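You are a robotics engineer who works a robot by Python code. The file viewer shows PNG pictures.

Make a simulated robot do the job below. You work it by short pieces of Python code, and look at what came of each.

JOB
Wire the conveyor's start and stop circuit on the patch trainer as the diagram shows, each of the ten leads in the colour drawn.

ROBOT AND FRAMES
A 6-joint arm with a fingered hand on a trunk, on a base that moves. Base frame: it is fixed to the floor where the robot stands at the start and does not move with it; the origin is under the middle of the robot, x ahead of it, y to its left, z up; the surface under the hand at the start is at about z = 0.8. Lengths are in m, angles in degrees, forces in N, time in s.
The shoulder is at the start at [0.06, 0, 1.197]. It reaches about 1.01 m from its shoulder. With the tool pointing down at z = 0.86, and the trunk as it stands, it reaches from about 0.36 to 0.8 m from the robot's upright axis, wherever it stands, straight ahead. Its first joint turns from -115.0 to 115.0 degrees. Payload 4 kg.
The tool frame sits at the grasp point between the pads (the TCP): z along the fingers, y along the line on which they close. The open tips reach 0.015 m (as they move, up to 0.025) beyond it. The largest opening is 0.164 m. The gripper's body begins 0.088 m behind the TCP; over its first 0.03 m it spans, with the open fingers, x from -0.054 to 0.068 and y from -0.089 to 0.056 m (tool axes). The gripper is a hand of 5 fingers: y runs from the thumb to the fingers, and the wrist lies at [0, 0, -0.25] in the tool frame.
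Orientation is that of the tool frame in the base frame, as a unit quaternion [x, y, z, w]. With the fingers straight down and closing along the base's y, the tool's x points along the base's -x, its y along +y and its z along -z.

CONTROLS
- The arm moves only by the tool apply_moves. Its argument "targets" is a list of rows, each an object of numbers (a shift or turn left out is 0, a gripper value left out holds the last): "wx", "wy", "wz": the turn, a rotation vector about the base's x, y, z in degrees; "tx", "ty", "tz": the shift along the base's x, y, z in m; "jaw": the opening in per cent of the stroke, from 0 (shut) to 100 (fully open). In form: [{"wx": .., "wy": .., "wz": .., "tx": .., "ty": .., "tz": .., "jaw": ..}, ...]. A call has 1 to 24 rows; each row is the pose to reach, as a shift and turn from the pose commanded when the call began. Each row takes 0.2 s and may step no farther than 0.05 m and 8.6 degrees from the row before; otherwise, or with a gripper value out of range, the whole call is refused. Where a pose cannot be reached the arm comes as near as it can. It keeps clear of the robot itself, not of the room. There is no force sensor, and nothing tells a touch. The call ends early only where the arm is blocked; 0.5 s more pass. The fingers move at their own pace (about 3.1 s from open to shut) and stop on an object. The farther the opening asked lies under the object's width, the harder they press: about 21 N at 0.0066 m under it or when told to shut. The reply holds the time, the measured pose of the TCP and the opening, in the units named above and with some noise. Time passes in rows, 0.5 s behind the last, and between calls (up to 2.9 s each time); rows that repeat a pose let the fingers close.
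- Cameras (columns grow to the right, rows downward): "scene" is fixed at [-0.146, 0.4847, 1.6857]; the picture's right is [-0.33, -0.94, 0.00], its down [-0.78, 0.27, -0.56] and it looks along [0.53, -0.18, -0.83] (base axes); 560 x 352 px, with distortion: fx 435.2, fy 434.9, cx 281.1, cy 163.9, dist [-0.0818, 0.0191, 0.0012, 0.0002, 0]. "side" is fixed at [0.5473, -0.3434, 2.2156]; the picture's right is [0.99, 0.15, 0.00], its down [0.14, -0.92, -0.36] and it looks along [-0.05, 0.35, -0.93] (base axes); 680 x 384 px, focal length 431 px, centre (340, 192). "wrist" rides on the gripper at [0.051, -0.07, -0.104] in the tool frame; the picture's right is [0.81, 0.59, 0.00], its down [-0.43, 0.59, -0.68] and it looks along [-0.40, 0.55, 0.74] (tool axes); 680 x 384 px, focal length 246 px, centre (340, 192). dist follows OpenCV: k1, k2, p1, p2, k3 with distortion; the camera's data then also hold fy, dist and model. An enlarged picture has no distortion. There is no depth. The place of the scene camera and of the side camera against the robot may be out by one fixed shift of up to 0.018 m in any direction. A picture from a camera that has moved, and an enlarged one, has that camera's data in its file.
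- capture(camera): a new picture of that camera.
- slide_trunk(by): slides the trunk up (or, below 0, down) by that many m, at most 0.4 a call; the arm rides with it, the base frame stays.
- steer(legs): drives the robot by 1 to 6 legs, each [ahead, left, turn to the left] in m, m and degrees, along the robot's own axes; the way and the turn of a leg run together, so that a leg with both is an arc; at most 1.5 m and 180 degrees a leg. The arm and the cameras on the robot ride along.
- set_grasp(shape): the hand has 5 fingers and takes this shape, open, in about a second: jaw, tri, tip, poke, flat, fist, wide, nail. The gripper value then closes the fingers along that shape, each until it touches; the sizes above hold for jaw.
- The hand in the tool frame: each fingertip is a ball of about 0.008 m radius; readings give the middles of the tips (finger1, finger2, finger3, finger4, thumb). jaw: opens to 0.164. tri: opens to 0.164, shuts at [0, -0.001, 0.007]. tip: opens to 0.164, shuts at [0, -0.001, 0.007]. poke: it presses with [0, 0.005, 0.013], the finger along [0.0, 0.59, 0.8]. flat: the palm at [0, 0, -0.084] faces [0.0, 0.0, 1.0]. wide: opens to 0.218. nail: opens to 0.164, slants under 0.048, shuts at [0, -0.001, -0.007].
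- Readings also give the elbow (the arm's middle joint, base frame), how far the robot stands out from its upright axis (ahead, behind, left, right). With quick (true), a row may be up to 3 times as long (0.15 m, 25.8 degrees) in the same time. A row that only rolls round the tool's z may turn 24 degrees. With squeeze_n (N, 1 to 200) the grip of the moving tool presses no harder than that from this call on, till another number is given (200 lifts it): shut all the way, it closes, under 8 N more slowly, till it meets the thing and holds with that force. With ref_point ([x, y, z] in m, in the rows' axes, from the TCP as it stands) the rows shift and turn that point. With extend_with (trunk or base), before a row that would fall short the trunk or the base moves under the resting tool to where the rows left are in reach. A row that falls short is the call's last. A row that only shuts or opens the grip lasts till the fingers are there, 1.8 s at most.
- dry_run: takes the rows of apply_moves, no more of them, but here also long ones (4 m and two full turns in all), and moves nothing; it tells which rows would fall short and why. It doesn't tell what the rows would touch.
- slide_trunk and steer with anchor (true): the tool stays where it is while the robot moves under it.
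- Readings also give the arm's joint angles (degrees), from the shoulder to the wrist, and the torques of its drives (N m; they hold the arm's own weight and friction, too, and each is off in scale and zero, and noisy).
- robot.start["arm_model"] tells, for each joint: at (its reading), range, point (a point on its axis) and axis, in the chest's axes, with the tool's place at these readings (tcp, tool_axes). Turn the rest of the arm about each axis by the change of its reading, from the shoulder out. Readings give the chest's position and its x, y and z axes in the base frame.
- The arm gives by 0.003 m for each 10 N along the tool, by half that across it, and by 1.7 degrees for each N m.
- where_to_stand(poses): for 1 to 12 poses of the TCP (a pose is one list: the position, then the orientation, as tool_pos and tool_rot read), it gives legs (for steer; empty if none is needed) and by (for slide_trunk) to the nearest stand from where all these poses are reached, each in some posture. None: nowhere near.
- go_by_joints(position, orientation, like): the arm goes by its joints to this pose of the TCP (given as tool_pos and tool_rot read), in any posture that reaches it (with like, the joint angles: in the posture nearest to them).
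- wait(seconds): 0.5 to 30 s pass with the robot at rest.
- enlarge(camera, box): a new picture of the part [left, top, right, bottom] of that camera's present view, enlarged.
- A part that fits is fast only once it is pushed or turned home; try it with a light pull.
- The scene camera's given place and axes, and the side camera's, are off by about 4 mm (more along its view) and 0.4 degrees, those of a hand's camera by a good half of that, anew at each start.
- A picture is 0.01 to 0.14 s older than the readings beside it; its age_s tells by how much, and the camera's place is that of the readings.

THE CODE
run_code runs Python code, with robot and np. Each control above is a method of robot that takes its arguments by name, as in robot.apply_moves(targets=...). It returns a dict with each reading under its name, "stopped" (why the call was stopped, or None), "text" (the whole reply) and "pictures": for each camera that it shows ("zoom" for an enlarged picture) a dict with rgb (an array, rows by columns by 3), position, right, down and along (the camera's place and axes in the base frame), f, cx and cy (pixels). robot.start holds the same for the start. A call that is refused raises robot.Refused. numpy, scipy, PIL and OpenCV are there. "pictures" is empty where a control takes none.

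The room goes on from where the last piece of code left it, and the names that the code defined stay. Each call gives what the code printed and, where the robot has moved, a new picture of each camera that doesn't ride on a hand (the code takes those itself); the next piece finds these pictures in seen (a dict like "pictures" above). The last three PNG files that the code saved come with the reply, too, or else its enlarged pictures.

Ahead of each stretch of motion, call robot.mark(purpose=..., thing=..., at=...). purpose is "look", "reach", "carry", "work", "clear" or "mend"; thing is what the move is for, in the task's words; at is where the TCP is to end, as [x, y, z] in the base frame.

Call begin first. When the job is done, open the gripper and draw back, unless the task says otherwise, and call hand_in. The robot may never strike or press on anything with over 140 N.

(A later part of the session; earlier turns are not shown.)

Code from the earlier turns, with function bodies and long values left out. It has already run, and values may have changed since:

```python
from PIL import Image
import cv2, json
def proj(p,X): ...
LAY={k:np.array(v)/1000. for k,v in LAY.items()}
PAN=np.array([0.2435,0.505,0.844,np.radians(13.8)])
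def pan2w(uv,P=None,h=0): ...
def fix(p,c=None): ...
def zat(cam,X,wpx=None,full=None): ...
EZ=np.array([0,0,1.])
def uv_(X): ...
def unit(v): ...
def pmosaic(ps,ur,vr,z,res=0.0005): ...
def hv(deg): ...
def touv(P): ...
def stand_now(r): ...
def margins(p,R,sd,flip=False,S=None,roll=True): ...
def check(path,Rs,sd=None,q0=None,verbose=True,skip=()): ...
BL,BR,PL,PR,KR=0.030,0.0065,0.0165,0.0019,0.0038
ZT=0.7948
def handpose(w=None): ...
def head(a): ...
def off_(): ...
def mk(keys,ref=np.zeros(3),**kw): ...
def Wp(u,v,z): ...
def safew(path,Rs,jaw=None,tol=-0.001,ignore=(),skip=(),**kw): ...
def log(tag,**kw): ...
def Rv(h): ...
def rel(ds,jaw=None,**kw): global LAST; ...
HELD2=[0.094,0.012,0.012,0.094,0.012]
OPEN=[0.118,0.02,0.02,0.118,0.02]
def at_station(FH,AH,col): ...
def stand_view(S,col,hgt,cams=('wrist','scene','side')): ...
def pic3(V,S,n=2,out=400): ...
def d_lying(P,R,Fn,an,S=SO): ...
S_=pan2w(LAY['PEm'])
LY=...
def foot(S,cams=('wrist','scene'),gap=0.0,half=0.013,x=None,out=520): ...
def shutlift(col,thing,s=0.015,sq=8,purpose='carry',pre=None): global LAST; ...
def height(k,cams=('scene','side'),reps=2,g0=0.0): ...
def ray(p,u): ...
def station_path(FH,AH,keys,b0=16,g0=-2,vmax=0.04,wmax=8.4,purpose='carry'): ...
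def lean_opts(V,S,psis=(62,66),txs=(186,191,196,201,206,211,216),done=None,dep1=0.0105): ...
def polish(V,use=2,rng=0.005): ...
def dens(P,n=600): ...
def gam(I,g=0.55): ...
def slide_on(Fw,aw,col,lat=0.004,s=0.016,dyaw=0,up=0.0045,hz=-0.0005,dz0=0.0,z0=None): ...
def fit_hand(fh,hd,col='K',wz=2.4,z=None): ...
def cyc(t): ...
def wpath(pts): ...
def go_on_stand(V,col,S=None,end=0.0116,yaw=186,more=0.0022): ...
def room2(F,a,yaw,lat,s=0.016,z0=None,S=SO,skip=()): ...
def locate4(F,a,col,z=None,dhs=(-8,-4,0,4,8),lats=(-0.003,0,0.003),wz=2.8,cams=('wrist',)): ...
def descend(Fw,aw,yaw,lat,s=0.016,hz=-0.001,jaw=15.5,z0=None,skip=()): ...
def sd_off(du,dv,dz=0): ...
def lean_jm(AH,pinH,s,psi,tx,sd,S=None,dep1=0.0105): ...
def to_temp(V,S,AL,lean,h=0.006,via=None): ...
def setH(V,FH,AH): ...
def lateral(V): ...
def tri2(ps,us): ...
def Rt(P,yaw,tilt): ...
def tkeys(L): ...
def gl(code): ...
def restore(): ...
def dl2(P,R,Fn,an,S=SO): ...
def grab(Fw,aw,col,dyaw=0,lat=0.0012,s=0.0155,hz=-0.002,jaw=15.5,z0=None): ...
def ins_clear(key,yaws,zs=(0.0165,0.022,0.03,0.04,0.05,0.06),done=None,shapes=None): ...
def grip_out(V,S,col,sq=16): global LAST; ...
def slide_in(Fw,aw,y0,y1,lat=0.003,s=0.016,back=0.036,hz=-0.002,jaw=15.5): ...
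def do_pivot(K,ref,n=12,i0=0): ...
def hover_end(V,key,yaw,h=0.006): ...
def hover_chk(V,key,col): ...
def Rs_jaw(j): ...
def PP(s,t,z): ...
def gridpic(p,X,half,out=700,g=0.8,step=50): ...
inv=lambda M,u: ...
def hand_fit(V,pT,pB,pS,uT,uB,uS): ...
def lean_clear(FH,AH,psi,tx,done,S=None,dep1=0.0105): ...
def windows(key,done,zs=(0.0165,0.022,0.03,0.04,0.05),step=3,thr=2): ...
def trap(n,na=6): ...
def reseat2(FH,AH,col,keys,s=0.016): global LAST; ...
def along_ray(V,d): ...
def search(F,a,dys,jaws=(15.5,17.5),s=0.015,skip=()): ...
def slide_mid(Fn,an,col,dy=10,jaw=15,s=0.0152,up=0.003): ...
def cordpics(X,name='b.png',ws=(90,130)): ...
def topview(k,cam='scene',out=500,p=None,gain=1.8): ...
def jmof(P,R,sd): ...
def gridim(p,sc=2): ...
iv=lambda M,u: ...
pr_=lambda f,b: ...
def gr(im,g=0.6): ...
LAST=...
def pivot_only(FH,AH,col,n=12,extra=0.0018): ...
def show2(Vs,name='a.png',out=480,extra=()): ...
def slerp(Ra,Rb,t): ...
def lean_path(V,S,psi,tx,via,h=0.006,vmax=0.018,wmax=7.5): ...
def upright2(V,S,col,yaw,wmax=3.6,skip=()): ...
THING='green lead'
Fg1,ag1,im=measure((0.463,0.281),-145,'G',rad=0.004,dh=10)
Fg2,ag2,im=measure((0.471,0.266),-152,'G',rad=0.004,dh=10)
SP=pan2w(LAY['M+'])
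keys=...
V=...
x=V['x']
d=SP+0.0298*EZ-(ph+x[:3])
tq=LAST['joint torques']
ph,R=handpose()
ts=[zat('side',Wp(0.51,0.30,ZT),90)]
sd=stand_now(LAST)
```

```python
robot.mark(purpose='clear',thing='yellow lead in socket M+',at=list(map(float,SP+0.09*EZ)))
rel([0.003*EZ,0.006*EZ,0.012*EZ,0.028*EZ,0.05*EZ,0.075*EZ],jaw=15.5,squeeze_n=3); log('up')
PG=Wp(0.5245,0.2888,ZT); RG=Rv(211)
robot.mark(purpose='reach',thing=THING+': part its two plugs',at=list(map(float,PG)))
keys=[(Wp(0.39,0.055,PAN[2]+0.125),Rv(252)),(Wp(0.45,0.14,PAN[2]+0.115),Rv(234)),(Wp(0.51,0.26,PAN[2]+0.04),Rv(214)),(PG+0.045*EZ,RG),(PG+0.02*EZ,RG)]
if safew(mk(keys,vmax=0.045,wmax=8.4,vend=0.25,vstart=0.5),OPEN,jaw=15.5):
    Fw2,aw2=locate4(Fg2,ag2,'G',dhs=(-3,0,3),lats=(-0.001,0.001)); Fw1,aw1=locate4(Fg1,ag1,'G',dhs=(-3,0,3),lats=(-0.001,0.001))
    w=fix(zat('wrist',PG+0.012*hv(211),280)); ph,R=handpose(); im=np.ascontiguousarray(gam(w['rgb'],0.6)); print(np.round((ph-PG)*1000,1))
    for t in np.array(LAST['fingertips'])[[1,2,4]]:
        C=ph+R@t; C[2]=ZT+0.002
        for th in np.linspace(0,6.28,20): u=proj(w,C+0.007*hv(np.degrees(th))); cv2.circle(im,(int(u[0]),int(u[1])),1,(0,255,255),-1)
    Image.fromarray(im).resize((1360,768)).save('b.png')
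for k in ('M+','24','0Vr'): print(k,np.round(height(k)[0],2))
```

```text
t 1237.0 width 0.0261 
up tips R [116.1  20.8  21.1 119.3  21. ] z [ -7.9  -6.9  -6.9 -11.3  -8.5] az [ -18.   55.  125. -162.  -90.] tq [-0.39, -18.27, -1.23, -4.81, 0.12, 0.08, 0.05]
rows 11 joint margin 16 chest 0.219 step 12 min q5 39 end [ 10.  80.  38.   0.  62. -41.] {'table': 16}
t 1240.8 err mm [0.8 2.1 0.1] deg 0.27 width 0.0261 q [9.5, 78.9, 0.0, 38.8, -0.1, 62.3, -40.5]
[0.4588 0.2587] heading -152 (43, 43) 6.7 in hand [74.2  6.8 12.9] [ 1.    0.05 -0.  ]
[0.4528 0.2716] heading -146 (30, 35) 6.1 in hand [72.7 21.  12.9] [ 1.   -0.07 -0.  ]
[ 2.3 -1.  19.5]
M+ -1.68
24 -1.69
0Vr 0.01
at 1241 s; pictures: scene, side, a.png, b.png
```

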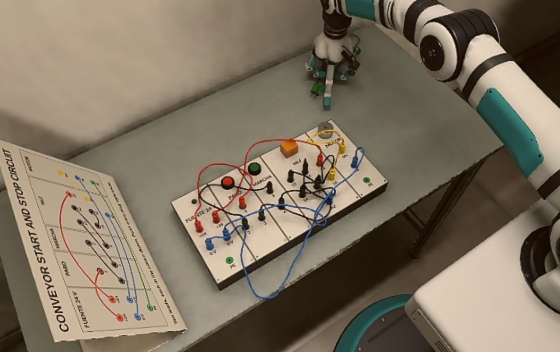

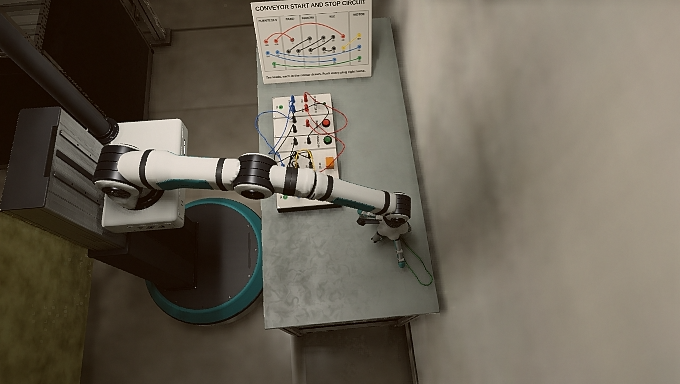

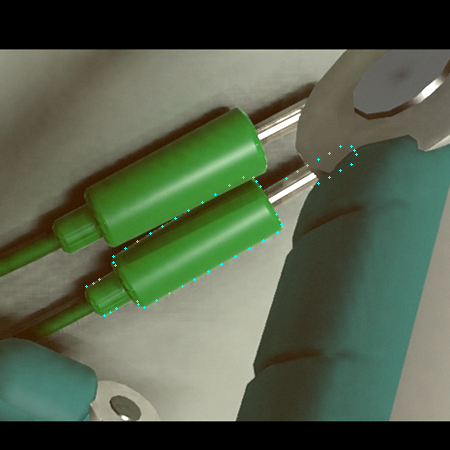

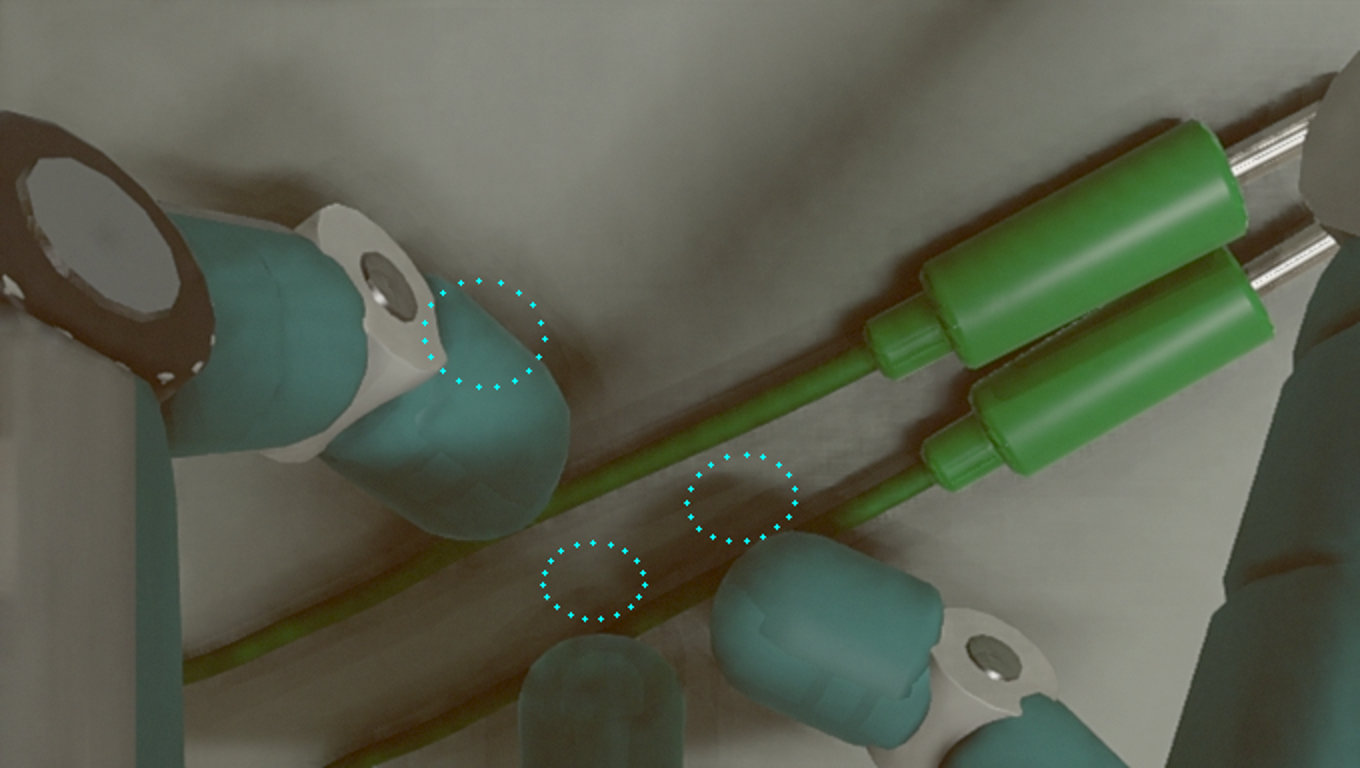

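```python
ph,R=handpose(); d=(ZT+0.0007-ph[2])*EZ-0.0013*R[:,1]; print(np.round(d*1000,1))
robot.mark(purpose='work',thing=THING+': roll one plug away from the other',at=list(map(float,ph+d+0.045*hv(301))))
e=hv(301)
rel([d*[1,1,0.45],d*[1,1,0.85],d]+[d+t*e for t in (0.003,0.009,0.017,0.026,0.034,0.041,0.045)],jaw=15.5); log('swept')
ph,R=handpose(); print('hand over surface %.1f'%((ph[2]-ZT)*1000),np.round(uv_(ph),4))
Image.fromarray(gam(robot.capture(camera='wrist')['pictures']['wrist']['rgb'],0.6)).resize((1360,768)).save('b.png'); cordpics(Wp(0.52,0.27,ZT),'c.png',ws=(140,130))
```

```text
[ -0.9  -0.9 -18.8]
t 1243.2 width 0.026 
swept tips R [116.9  20.4  21.1 119.3  21. ] z [ -8.7  -8.   -6.9 -11.3  -8.5] az [ -18.   54.  125. -162.  -90.] tq [-0.08, -28.54, -1.13, -6.68, -0.08, 0.08, 0.11]
hand over surface 3.2 [0.5514 0.2506 0.7986]
at 1243 s; pictures: scene, side, b.png, c.png
```

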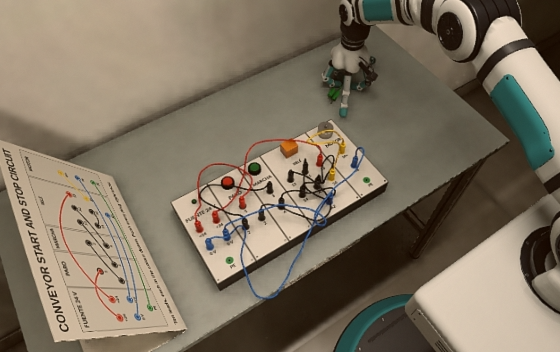

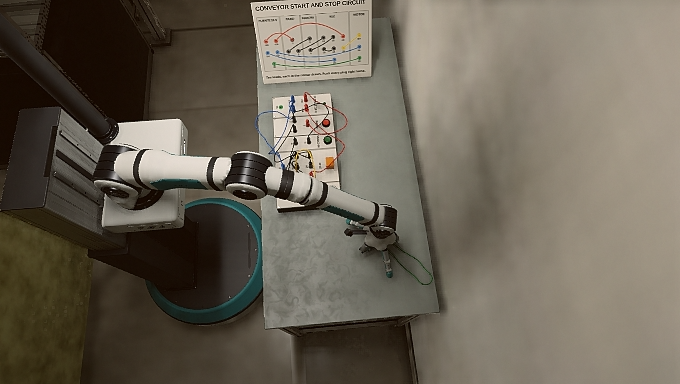

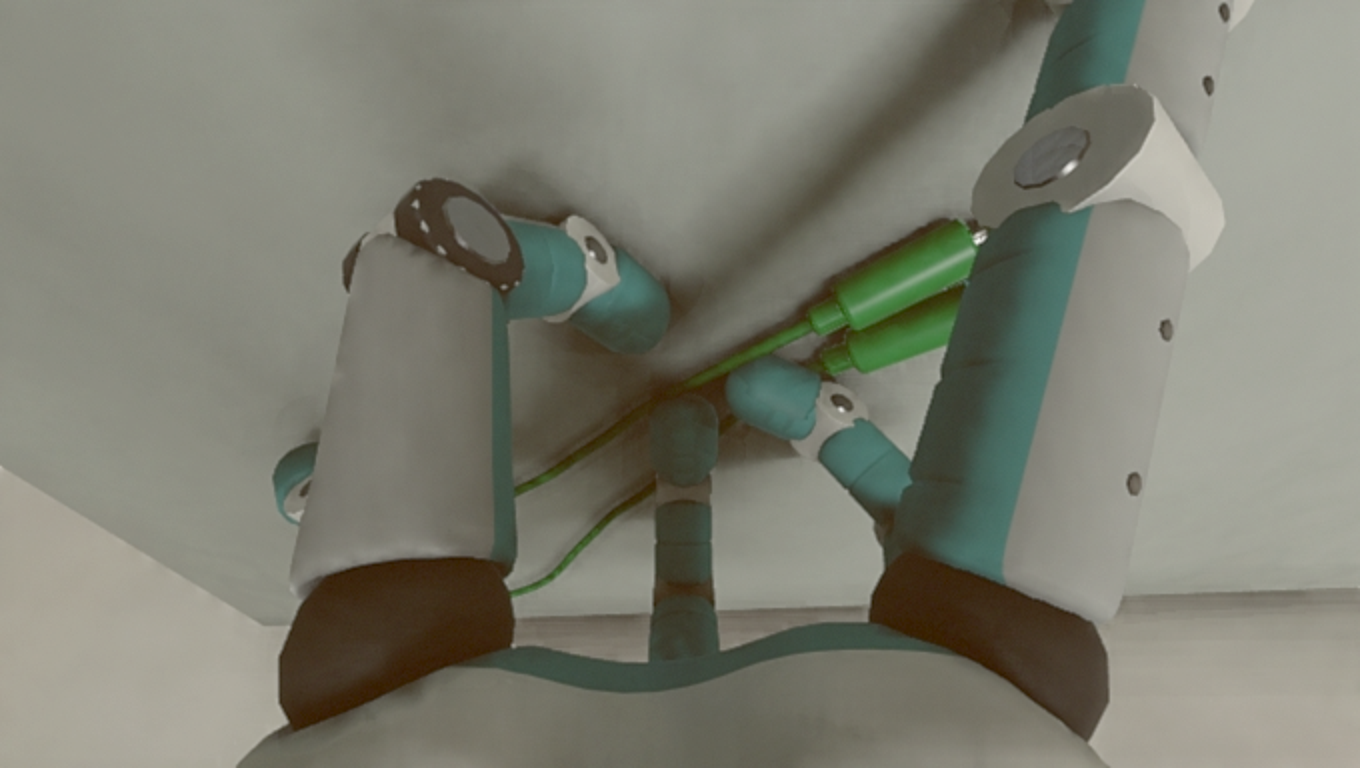

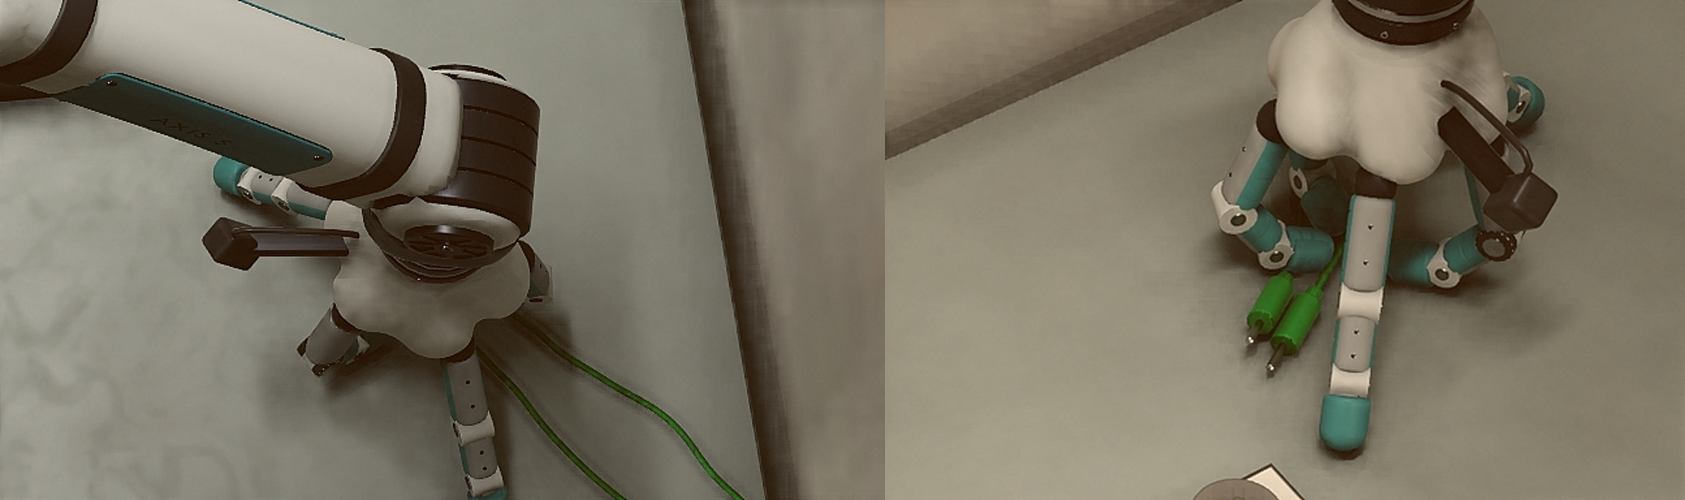

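```python
ph,R=handpose(); e=R[:,1]*[1,1,0]; dz=-0.0012*EZ
robot.mark(purpose='mend',thing=THING+': roll one plug away from the other',at=list(map(float,ph+0.024*e)))
rel([dz*0.5+0.002*e,dz+0.006*e,dz+0.011*e,dz+0.016*e,dz+0.021*e,dz+0.024*e],jaw=[18,21,24,26,26,26]); log('swept')
ph,R=handpose(); print('hand over surface %.1f'%((ph[2]-ZT)*1000),np.round(uv_(ph),4))
Image.fromarray(gam(robot.capture(camera='wrist')['pictures']['wrist']['rgb'],0.6)).resize((1360,768)).save('b.png'); cordpics(Wp(0.52,0.27,ZT),'c.png',ws=(140,130))
```

```text
t 1245.0 width 0.0438 
swept tips R [116.9  32.   28.7 119.3  29.2] z [ -8.7  -7.3  -7.3 -11.3  -7.5] az [ -18.   55.  128. -162.  -89.] tq [0.68, -30.43, -0.72, -6.55, 0.1, -0.13, 0.0]
hand over surface 1.6 [0.5362 0.2694 0.797 ]
at 1245 s; pictures: scene, side, b.png, c.png
```

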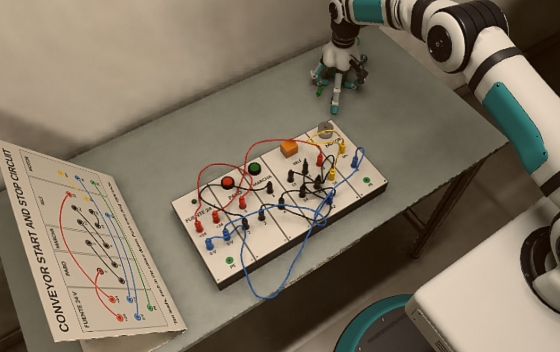

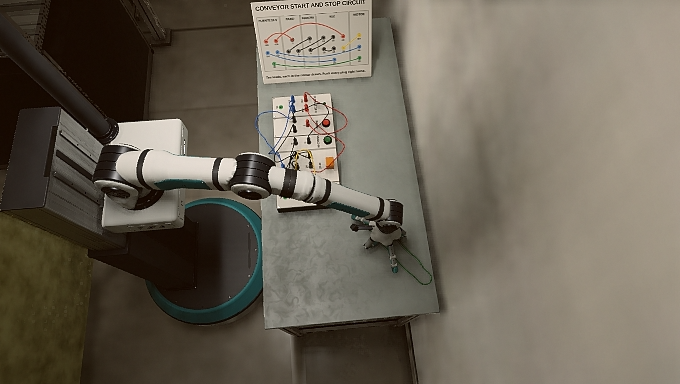

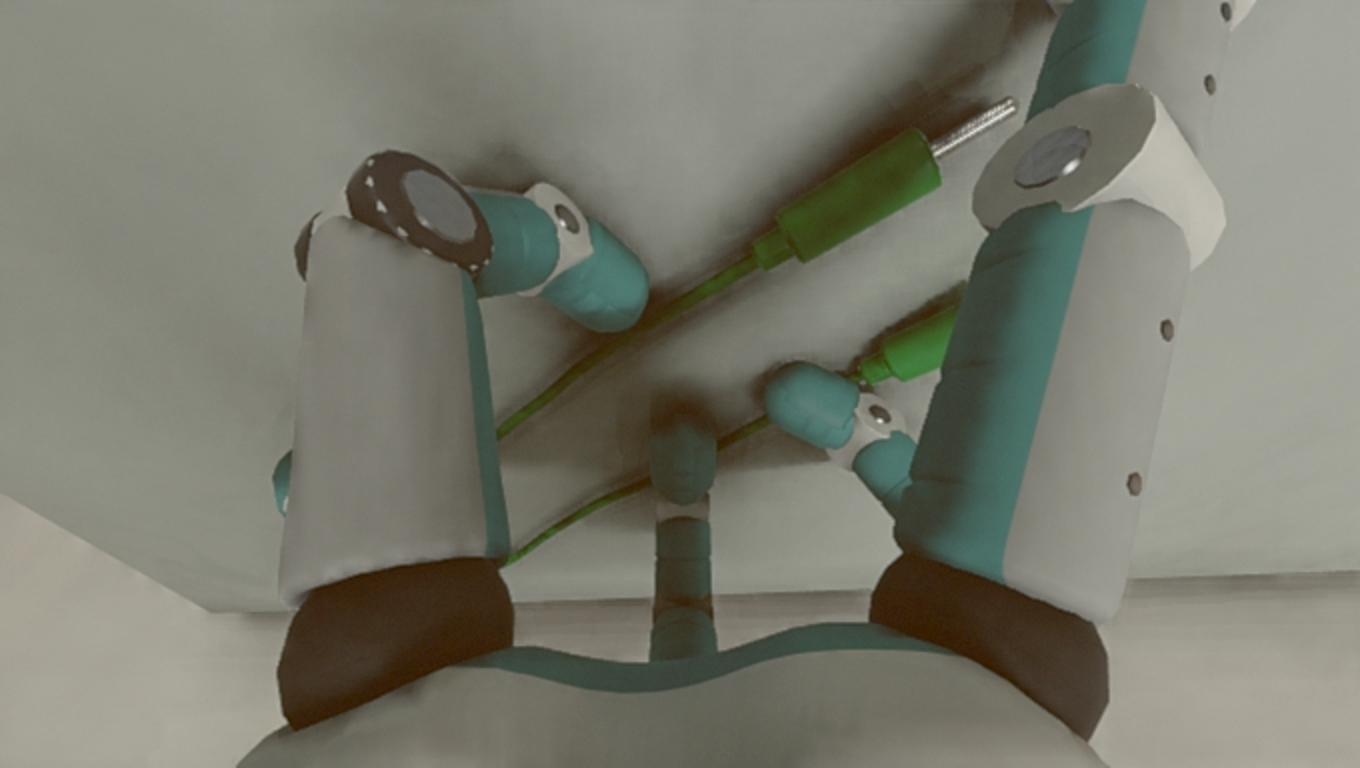

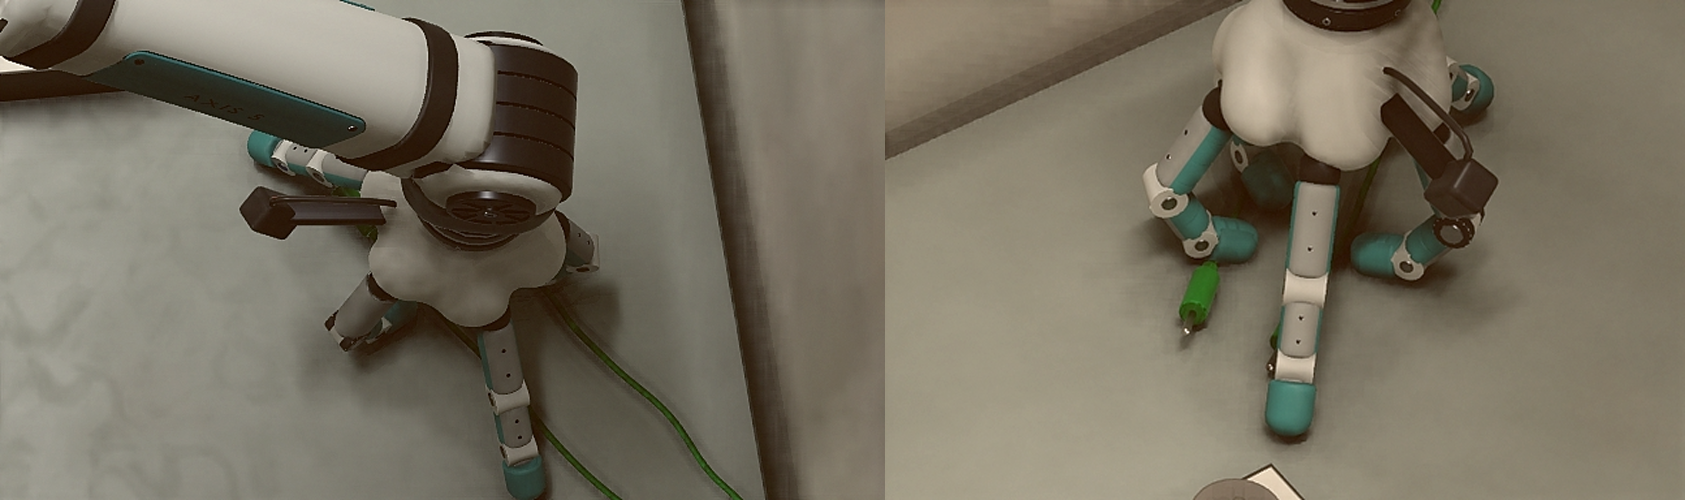

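```python
w=fix(robot.capture(camera='wrist')['pictures']['wrist'])
def onplane(p,u,z): r=ray(p,np.array(u,float)); return p['position']+r*(z-p['position'][2])/r[2]
Fa=onplane(w,(932/2,155/2),ZT+BR); Ba=onplane(w,(760/2,253/2),ZT+BR); aa=unit(Fa-Ba); print(np.round(uv_(Fa),4),head(aa),np.linalg.norm(Fa-Ba))
Fw,aw=locate4(Fa,aa,'G',dhs=(-4,0,4),lats=(-0.002,0,0.002))
B1=onplane(w,(862/2,374/2),ZT+BR); C1=onplane(w,(950/2,330/2),ZT+BR); a1=unit(C1-B1); F1=B1+0.038*a1; print('twin',np.round(uv_(F1),4),head(a1),'lateral',(F1-Fw)@hv(head(aw)-90),(B1-Fw)@hv(head(aw)-90),'ahead',(F1-Fw)@aw)
LY.clear(); LY['G1']=(tuple(uv_(F1)[:2]),head(a1))
search(Fw,aw,(-6,0,6),jaws=(15.5,))
```

```text
[0.4814 0.2188 0.8019] -151.3623030946093 0.037860722297187906
[0.4823 0.2189] heading -150 (47, 50) 6.8 in hand [ 72.1 -15.8  -5. ] [ 1.    0.01 -0.  ]
twin [0.4542 0.2549 0.8019] -146.40945809588501 lateral 0.0452327749731534 0.047483915900651194 ahead 0.006182881555470865
15.5 -6 plug 4.6 lat 3.0 ({'panel': -1.4, 'G1': -5.7}, array([112., -36., -12.])) [  8.  67.  65.   0.  47. -32.]
15.5 0 plug 5.3 lat 2.5 ({'panel': -9.5, 'G1': -3.3}, array([112., -36., -12.])) [  8.  67.  65.   0.  47. -38.]
15.5 6 plug 4.6 lat 3.0 ({'panel': -0.5, 'G1': -0.5}, array([112., -36., -12.])) [  8.  67.  65.   0.  47. -44.]
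at 1245 s; pictures: a.png
```

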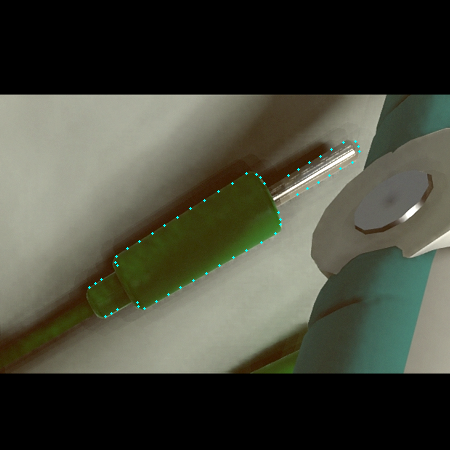

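```python
search(Fw,aw,(8,10,12,14),jaws=(15.5,17.0))
for dy in (10,12): print(dy,np.round(touv(np.array([[0.112,-0.036,0],[-0.112,-0.036,0],[-0.095,-0.031,0]])@Rv(head(aw)+dy).T+Fw-0.0155*aw)[:,:2],3).tolist())
Image.fromarray(pmosaic([zat('side',Wp(0.6,0.31,ZT),110)],(0.48,0.74),(0.2,0.43),ZT+0.002,0.0003)).save('a.png')
```

```text
15.5 8 plug 4.1 lat 3.0 ({'panel': 2.8, 'G1': -1.8}, array([112., -36., -12.])) [  8.  67.  65.   0.  47. -46.]
15.5 10 plug 4.0 lat 3.5 ({'panel': 5.9, 'G1': -3.4}, array([112., -36., -12.])) [  8.  67.  65.   0.  47. -48.]
15.5 12 plug 3.7 lat 3.5 ({'panel': 9.3, 'G1': -4.5}, array([112., -36., -12.])) [  8.  67.  65.   0.  47. -50.]
15.5 14 plug 3.2 lat 3.5 ({'G1': -5.5}, array([112., -36., -12.])) [  8.  67.  65.   0.  47. -52.]
17.0 8 plug 5.3 lat 3.5 ({'panel': 2.5, 'G1': -2.4}, array([112., -36., -12.])) [  8.  67.  65.   0.  47. -46.]
17.0 10 plug 5.2 lat 3.5 ({'panel': 5.9, 'G1': -3.7}, array([112., -36., -12.])) [  8.  67.  65.   0.  47. -48.]
17.0 12 plug 4.7 lat 3.5 ({'panel': 9.3, 'G1': -4.9}, array([112., -36., -12.])) [  8.  67.  65.   0.  47. -50.]
17.0 14 plug 4.4 lat 4.0 ({'G1': -6.3}, array([112., -36., -12.])) [  7.  67.  65.   0.  47. -52.]
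10 [[0.433, 0.127], [0.604, 0.272], [0.588, 0.264]]
12 [[0.437, 0.125], [0.603, 0.275], [0.587, 0.268]]
at 1245 s; pictures: a.png
```

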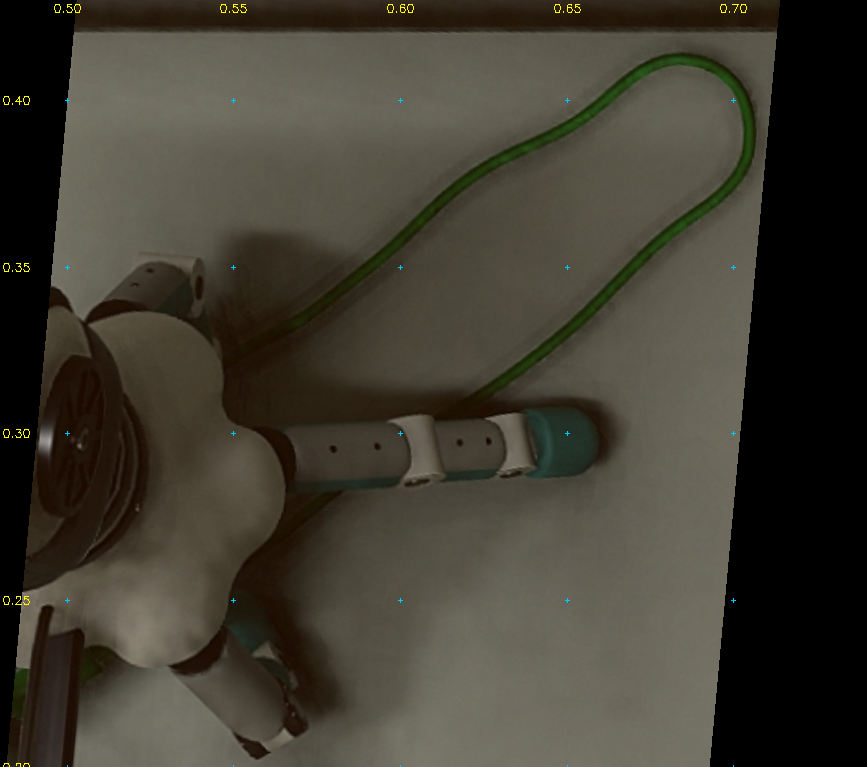

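```python
ph,R=handpose(); h=head(aw)%360; e=hv(h+90); P0=Fw-0.0155*aw; P0[2]=ZT+0.0003
keys=[(ph+0.008*EZ+0.002*e,R),(ph+0.016*EZ+0.012*e+0.018*aw,Rv(h+4)),(P0-0.012*aw+0.014*EZ-0.001*e,Rv(h+8)),(P0+0.007*EZ+0.000*e,Rv(h+8)),(P0+0.003*EZ+0.005*e,Rv(h+7)),(P0+0.0005*EZ+0.011*e,Rv(h+5)),(P0+0.015*e,Rv(h+4))]
path=mk(keys,vmax=0.011,wmax=5,vend=0.3,vstart=0.6); o=off_(); n=len(path)
for p,R_ in path: print(np.round((uv_(p+o)-[0,0,ZT])*1000,1),'G1 %.1f G2 %.1f'%(d_lying(p+o,R_,F1,a1)*1000,d_lying(p+o,R_,Fw,aw)*1000))
c=check([(a+o,b) for a,b in path],OPEN)
```

```text
[537.2 268.3   7.8] G1 12.2 G2 26.4
[534.3 261.8  14.4] G1 11.9 G2 22.3
[528.8 253.1  17.3] G1 11.2 G2 15.0
[521.8 245.1  17.3] G1 12.0 G2 9.9
[513.2 238.8  16. ] G1 11.6 G2 7.8
[504.5 232.9  14. ] G1 10.2 G2 5.8
[496.5 228.1   8.8] G1 6.1 G2 3.1
[498.6 221.7   2.9] G1 7.3 G2 -4.7
[501.6 216.5   0.7] G1 12.3 G2 -10.4
[503.2 213.8   0.3] G1 14.2 G2 -13.3
rows 10 joint margin 24 chest 0.372 step 4 min q5 45 end [  9.  66.  69.   0.  45. -43.] {'panel': 6, 'table': -4}
at 1245 s; pictures: none, as the robot has not moved
```

```python
path=mk(keys,vmax=0.008,wmax=5,vend=0.35,vstart=0.8); n=len(path)
robot.mark(purpose='reach',thing=THING,at=list(map(float,P0+0.015*e)))
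if safew(path,OPEN,jaw=[26,24,19]+[15.5]*(n-3),ignore=('table',)):
    log('down'); ph,R=handpose(); print('hand over surface %.1f'%((ph[2]-ZT)*1000))
    Fn,an=locate4(Fw+0.012*e,aw,'G',dhs=(-10,-5,0,5,10),lats=(-0.005,0,0.005))
    Image.fromarray(gam(robot.capture(camera='wrist')['pictures']['wrist']['rgb'],0.6)).resize((1360,768)).save('b.png'); cordpics(Wp(0.52,0.24,ZT),'c.png',ws=(140,130))
```

```text
rows 13 joint margin 24 chest 0.372 step 3 min q5 45 end [  9.  66.  69.   0.  45. -43.] {'panel': 5, 'table': -4}
t 1248.2 err mm [2.  0.1 0.7] deg 0.31 width 0.0265 q [8.9, 65.2, 0.0, 69.3, 0.0, 45.2, -43.6]
down tips R [118.8  20.4  20.6 118.3  21. ] z [-10.4  -8.3  -7.9 -11.6  -8.2] az [ -18.   52.  125. -162.  -93.] tq [-0.07, -25.91, -1.04, -5.28, -0.07, 0.14, 0.08]
hand over surface 1.6
[0.4894 0.2092] heading -144 (46, 52) 6.3 in hand [14.6  3.5 -4.9] [ 1.   -0.03 -0.  ]
at 1248 s; pictures: scene, side, a.png, b.png, c.png
```

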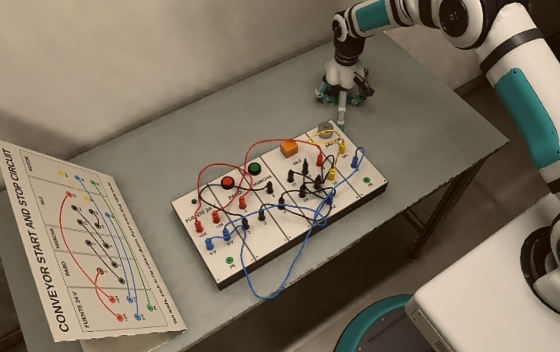

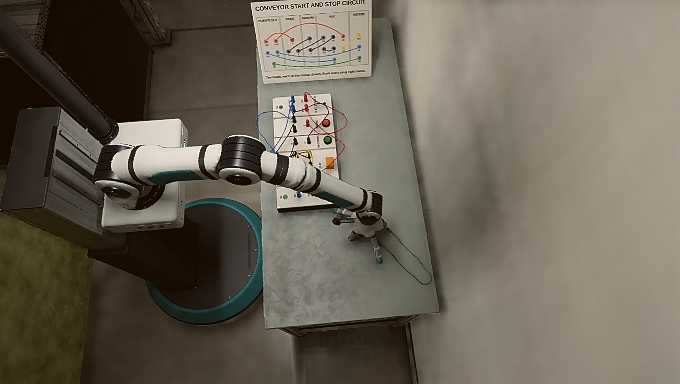

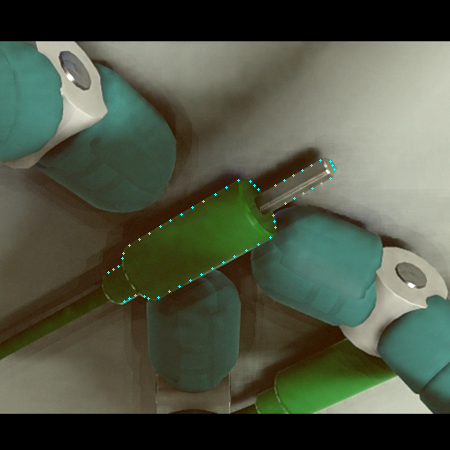

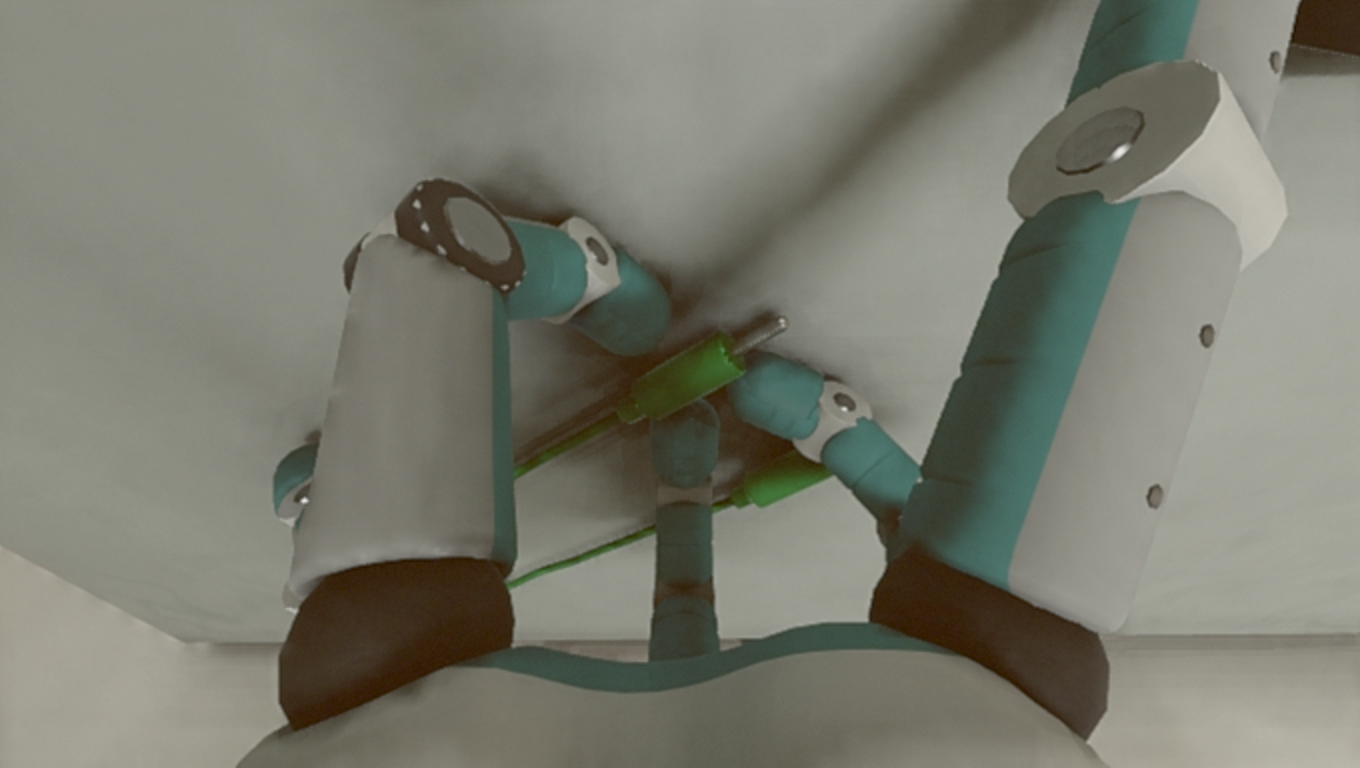

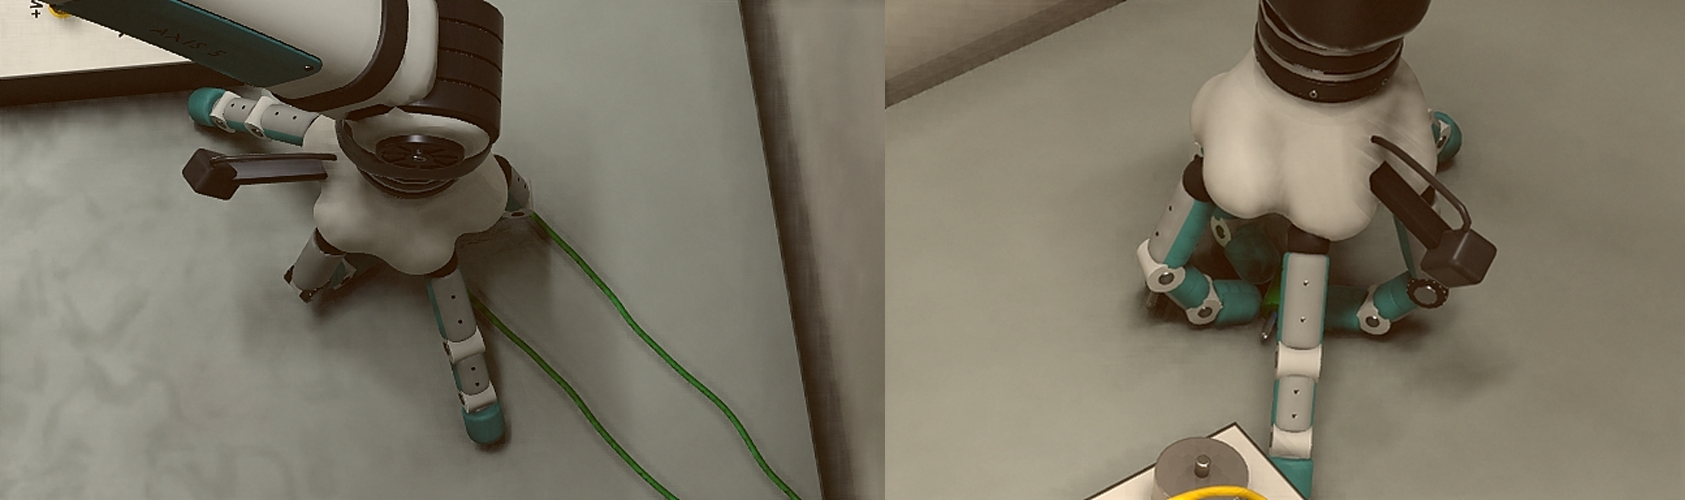

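```python
FH,AH,im=shutlift('G',THING,0.0150); Image.fromarray(gam(im,0.8)).save('a.png'); cordpics(Wp(0.55,0.27,ZT),'c.png',ws=(170,150))
```

```text
shut 0.0136 1248.9
lifted tips R [99.6 14.2 12.5 98.3 13. ] z [ 1.5 -7.6 -8.   2.  -8.8] az [ -18.   54.  129. -163.  -92.] tq [0.2, -27.78, -0.76, -6.34, 0.02, 0.09, 0.07]
0.0128
front [16.  -1.2 -7.6] axis [ 0.998 -0.05  -0.039] psi -2 (41, 43) ['T s=15.7 d=12.7', 'f2 s=8.3 d=12.3', 'f3 s=24.3 d=9.9'] off chord 1.5 | tip [0.4797 0.193 ] -9.5 over panel tilt 92.2
at 1250 s; pictures: scene, side, a.png, c.png
```

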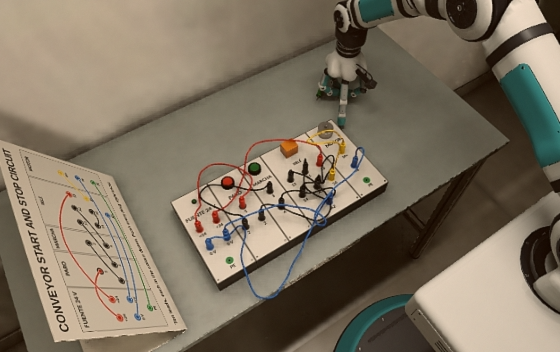

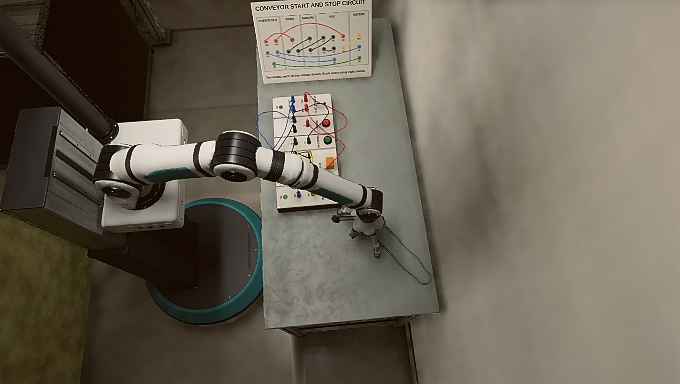

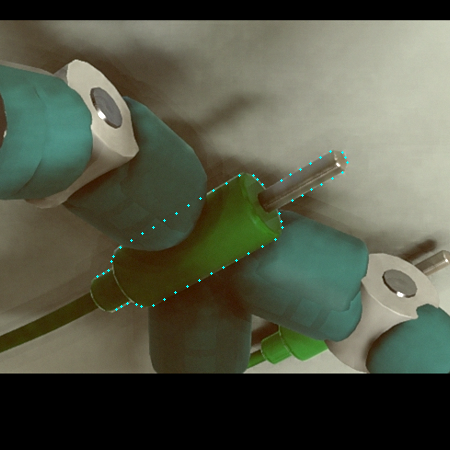

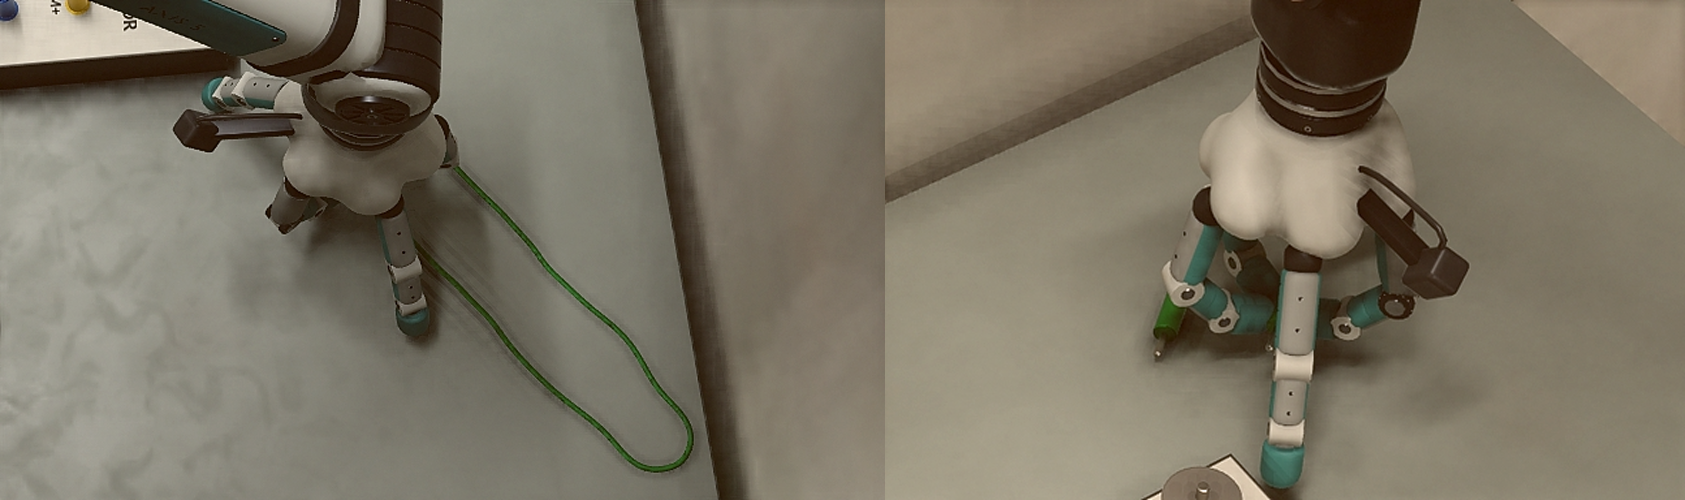

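```python
path,K,ref=station_path(FH,AH,[(0.535,0.17,ZT+0.085,212,0),(0.585,0.05,ZT+0.105,200,0),(0.565,-0.045,ZT+0.10,186,5),(0.497,-0.064,0.875,182,11)])
if safew(path,HELD2,jaw=0,squeeze_n=8):
    F2,A2,im,x=at_station(FH,AH,'G'); Image.fromarray(gam(im,0.7)).save('a.png'); cordpics(Wp(0.52,0.1,ZT+0.03),'c.png',ws=(230,230))
```

```text
rows 14 joint margin 12 chest 0.148 step 25 min q5 18 end [ -3.  35. 134. -57.  19.  59.] {'panel': 5, 'table': 1, 'M-': 26}
t 1253.9 err mm [-0.1  1.2 -1.7] deg 0.41 width 0.0128 q [-2.5, 34.1, 0.0, 133.5, -56.5, 18.9, 57.1]
front [15.9 -1.  -6. ] axis [ 0.999 -0.046 -0.028] psi -2 (45, 45) ['T s=15.7 d=13.1', 'f2 s=8.1 d=12.3', 'f3 s=24.1 d=10.1'] off chord 2.9 | tip [ 0.422 -0.068] -8.9 over panel tilt 75.8
no sockets seen
tip [ 0.422 -0.068] 8.9 under the top
at 1254 s; pictures: scene, side, a.png, c.png
```

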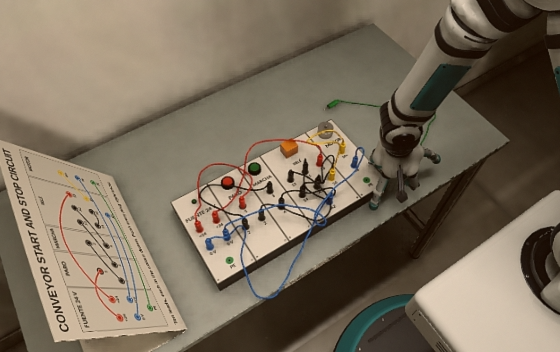

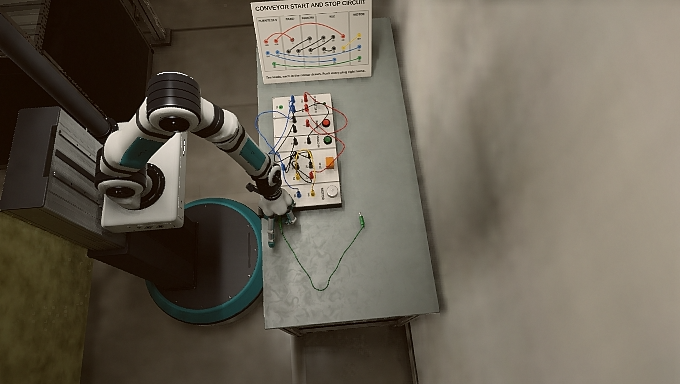

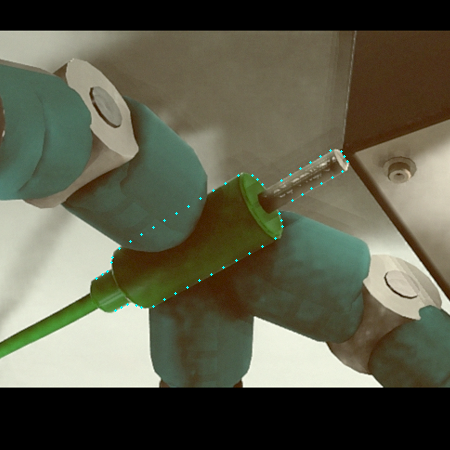

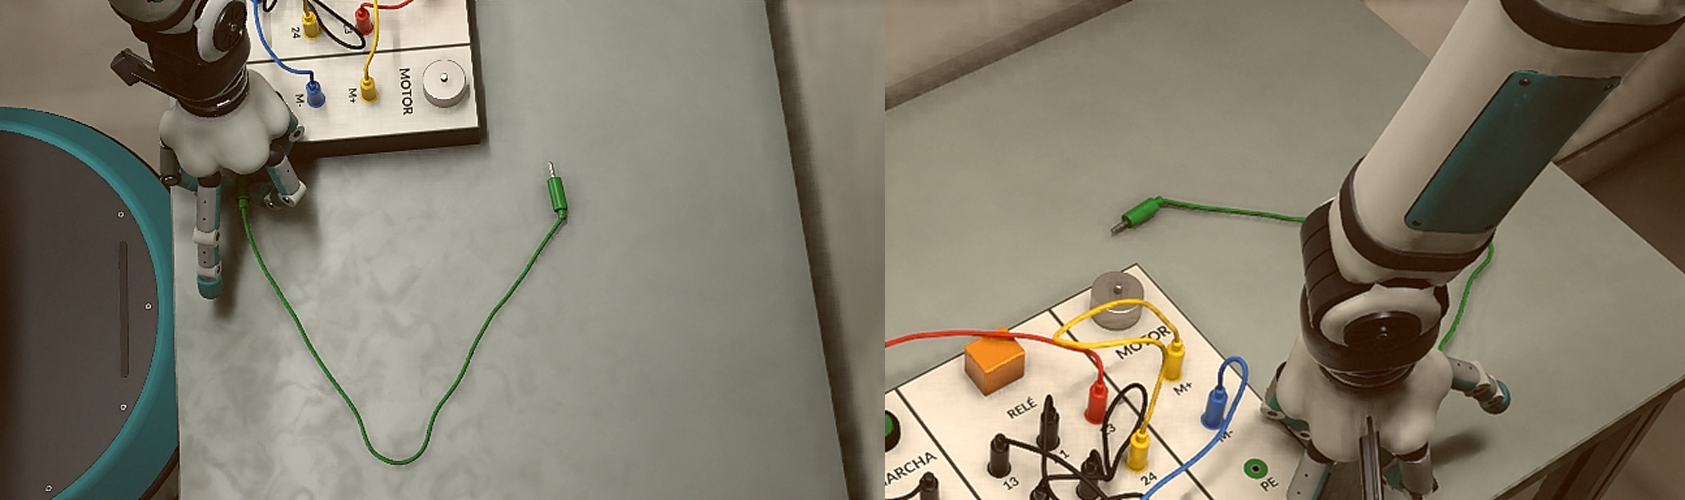

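```python
V=pivot_only(F2,A2,'G',n=13); log('tipped')
Vs=[V,polish(V,use=2)]
show2(Vs)
o=lean_opts(V,S_,psis=(58,62,66),txs=(228,234,240,246))
for x in o[:6]: print('%.1f psi %d tool x %d jm %.0f'%(x[0],x[1],x[2],x[4]),x[5])
```

```text
rows 10 joint margin 13 chest 0.151 step 6 min q5 16 end [  1.  30. 134. -19.  16.  17.] {'panel': 1, 'table': 1, 'M-': 15}
t 1256.5 err mm [ 1.8 -0.  -0.1] deg 0.39 width 0.0112 q [0.4, 29.0, 0.0, 133.9, -19.6, 17.2, 18.2]
wrist tied to ['PEm'] shift [-0.  -0.3 -0. ] [-0.  0. -0.] rms 0.0
front [5.4 0.6 7.8] axis [0.593 0.123 0.796] psi 53 (23, 23) ['T s=16.9 d=12.2', 'f2 s=13.3 d=14.7', 'f3 s=19.3 d=11.7'] off chord 2.5 | tip [ 0.4161 -0.0633] -7.5 over panel tilt 31.9
tipped tips R [94.2 10.  12.5 92.8 11.9] z [  4.5 -10.7  -8.    5.1  -8.2] az [ -17.   51.  129. -162.  -85.] tq [-0.4, -16.22, -1.08, -2.13, 0.04, -0.13, 0.08]
front [4.5 1.7 9.5] axis [0.549 0.152 0.822] psi 55 ((29, 30), 'axial -0.0 (2.7)') ['T s=18.6 d=12.9', 'f2 s=14.7 d=15.3', 'f3 s=20.0 d=11.3'] off chord 3.1 | tip [ 0.4179 -0.0617] -9.5 over panel tilt 29.5
4.5 psi 66 tool x 234 jm 7 {'panel': 6, 'table': 13, 'M-': 8}
4.4 psi 66 tool x 240 jm 6 {'panel': 6, 'table': 13, 'M-': 11}
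4.3 psi 62 tool x 228 jm 9 {'panel': 5, 'table': 8, 'M-': 7}
4.3 psi 66 tool x 246 jm 5 {'panel': 6, 'table': 13, 'M-': 13}
4.2 psi 62 tool x 234 jm 7 {'panel': 5, 'table': 8, 'M-': 10}
4.1 psi 62 tool x 240 jm 5 {'panel': 5, 'table': 8, 'M-': 13}
at 1257 s; pictures: scene, side, a.png
```

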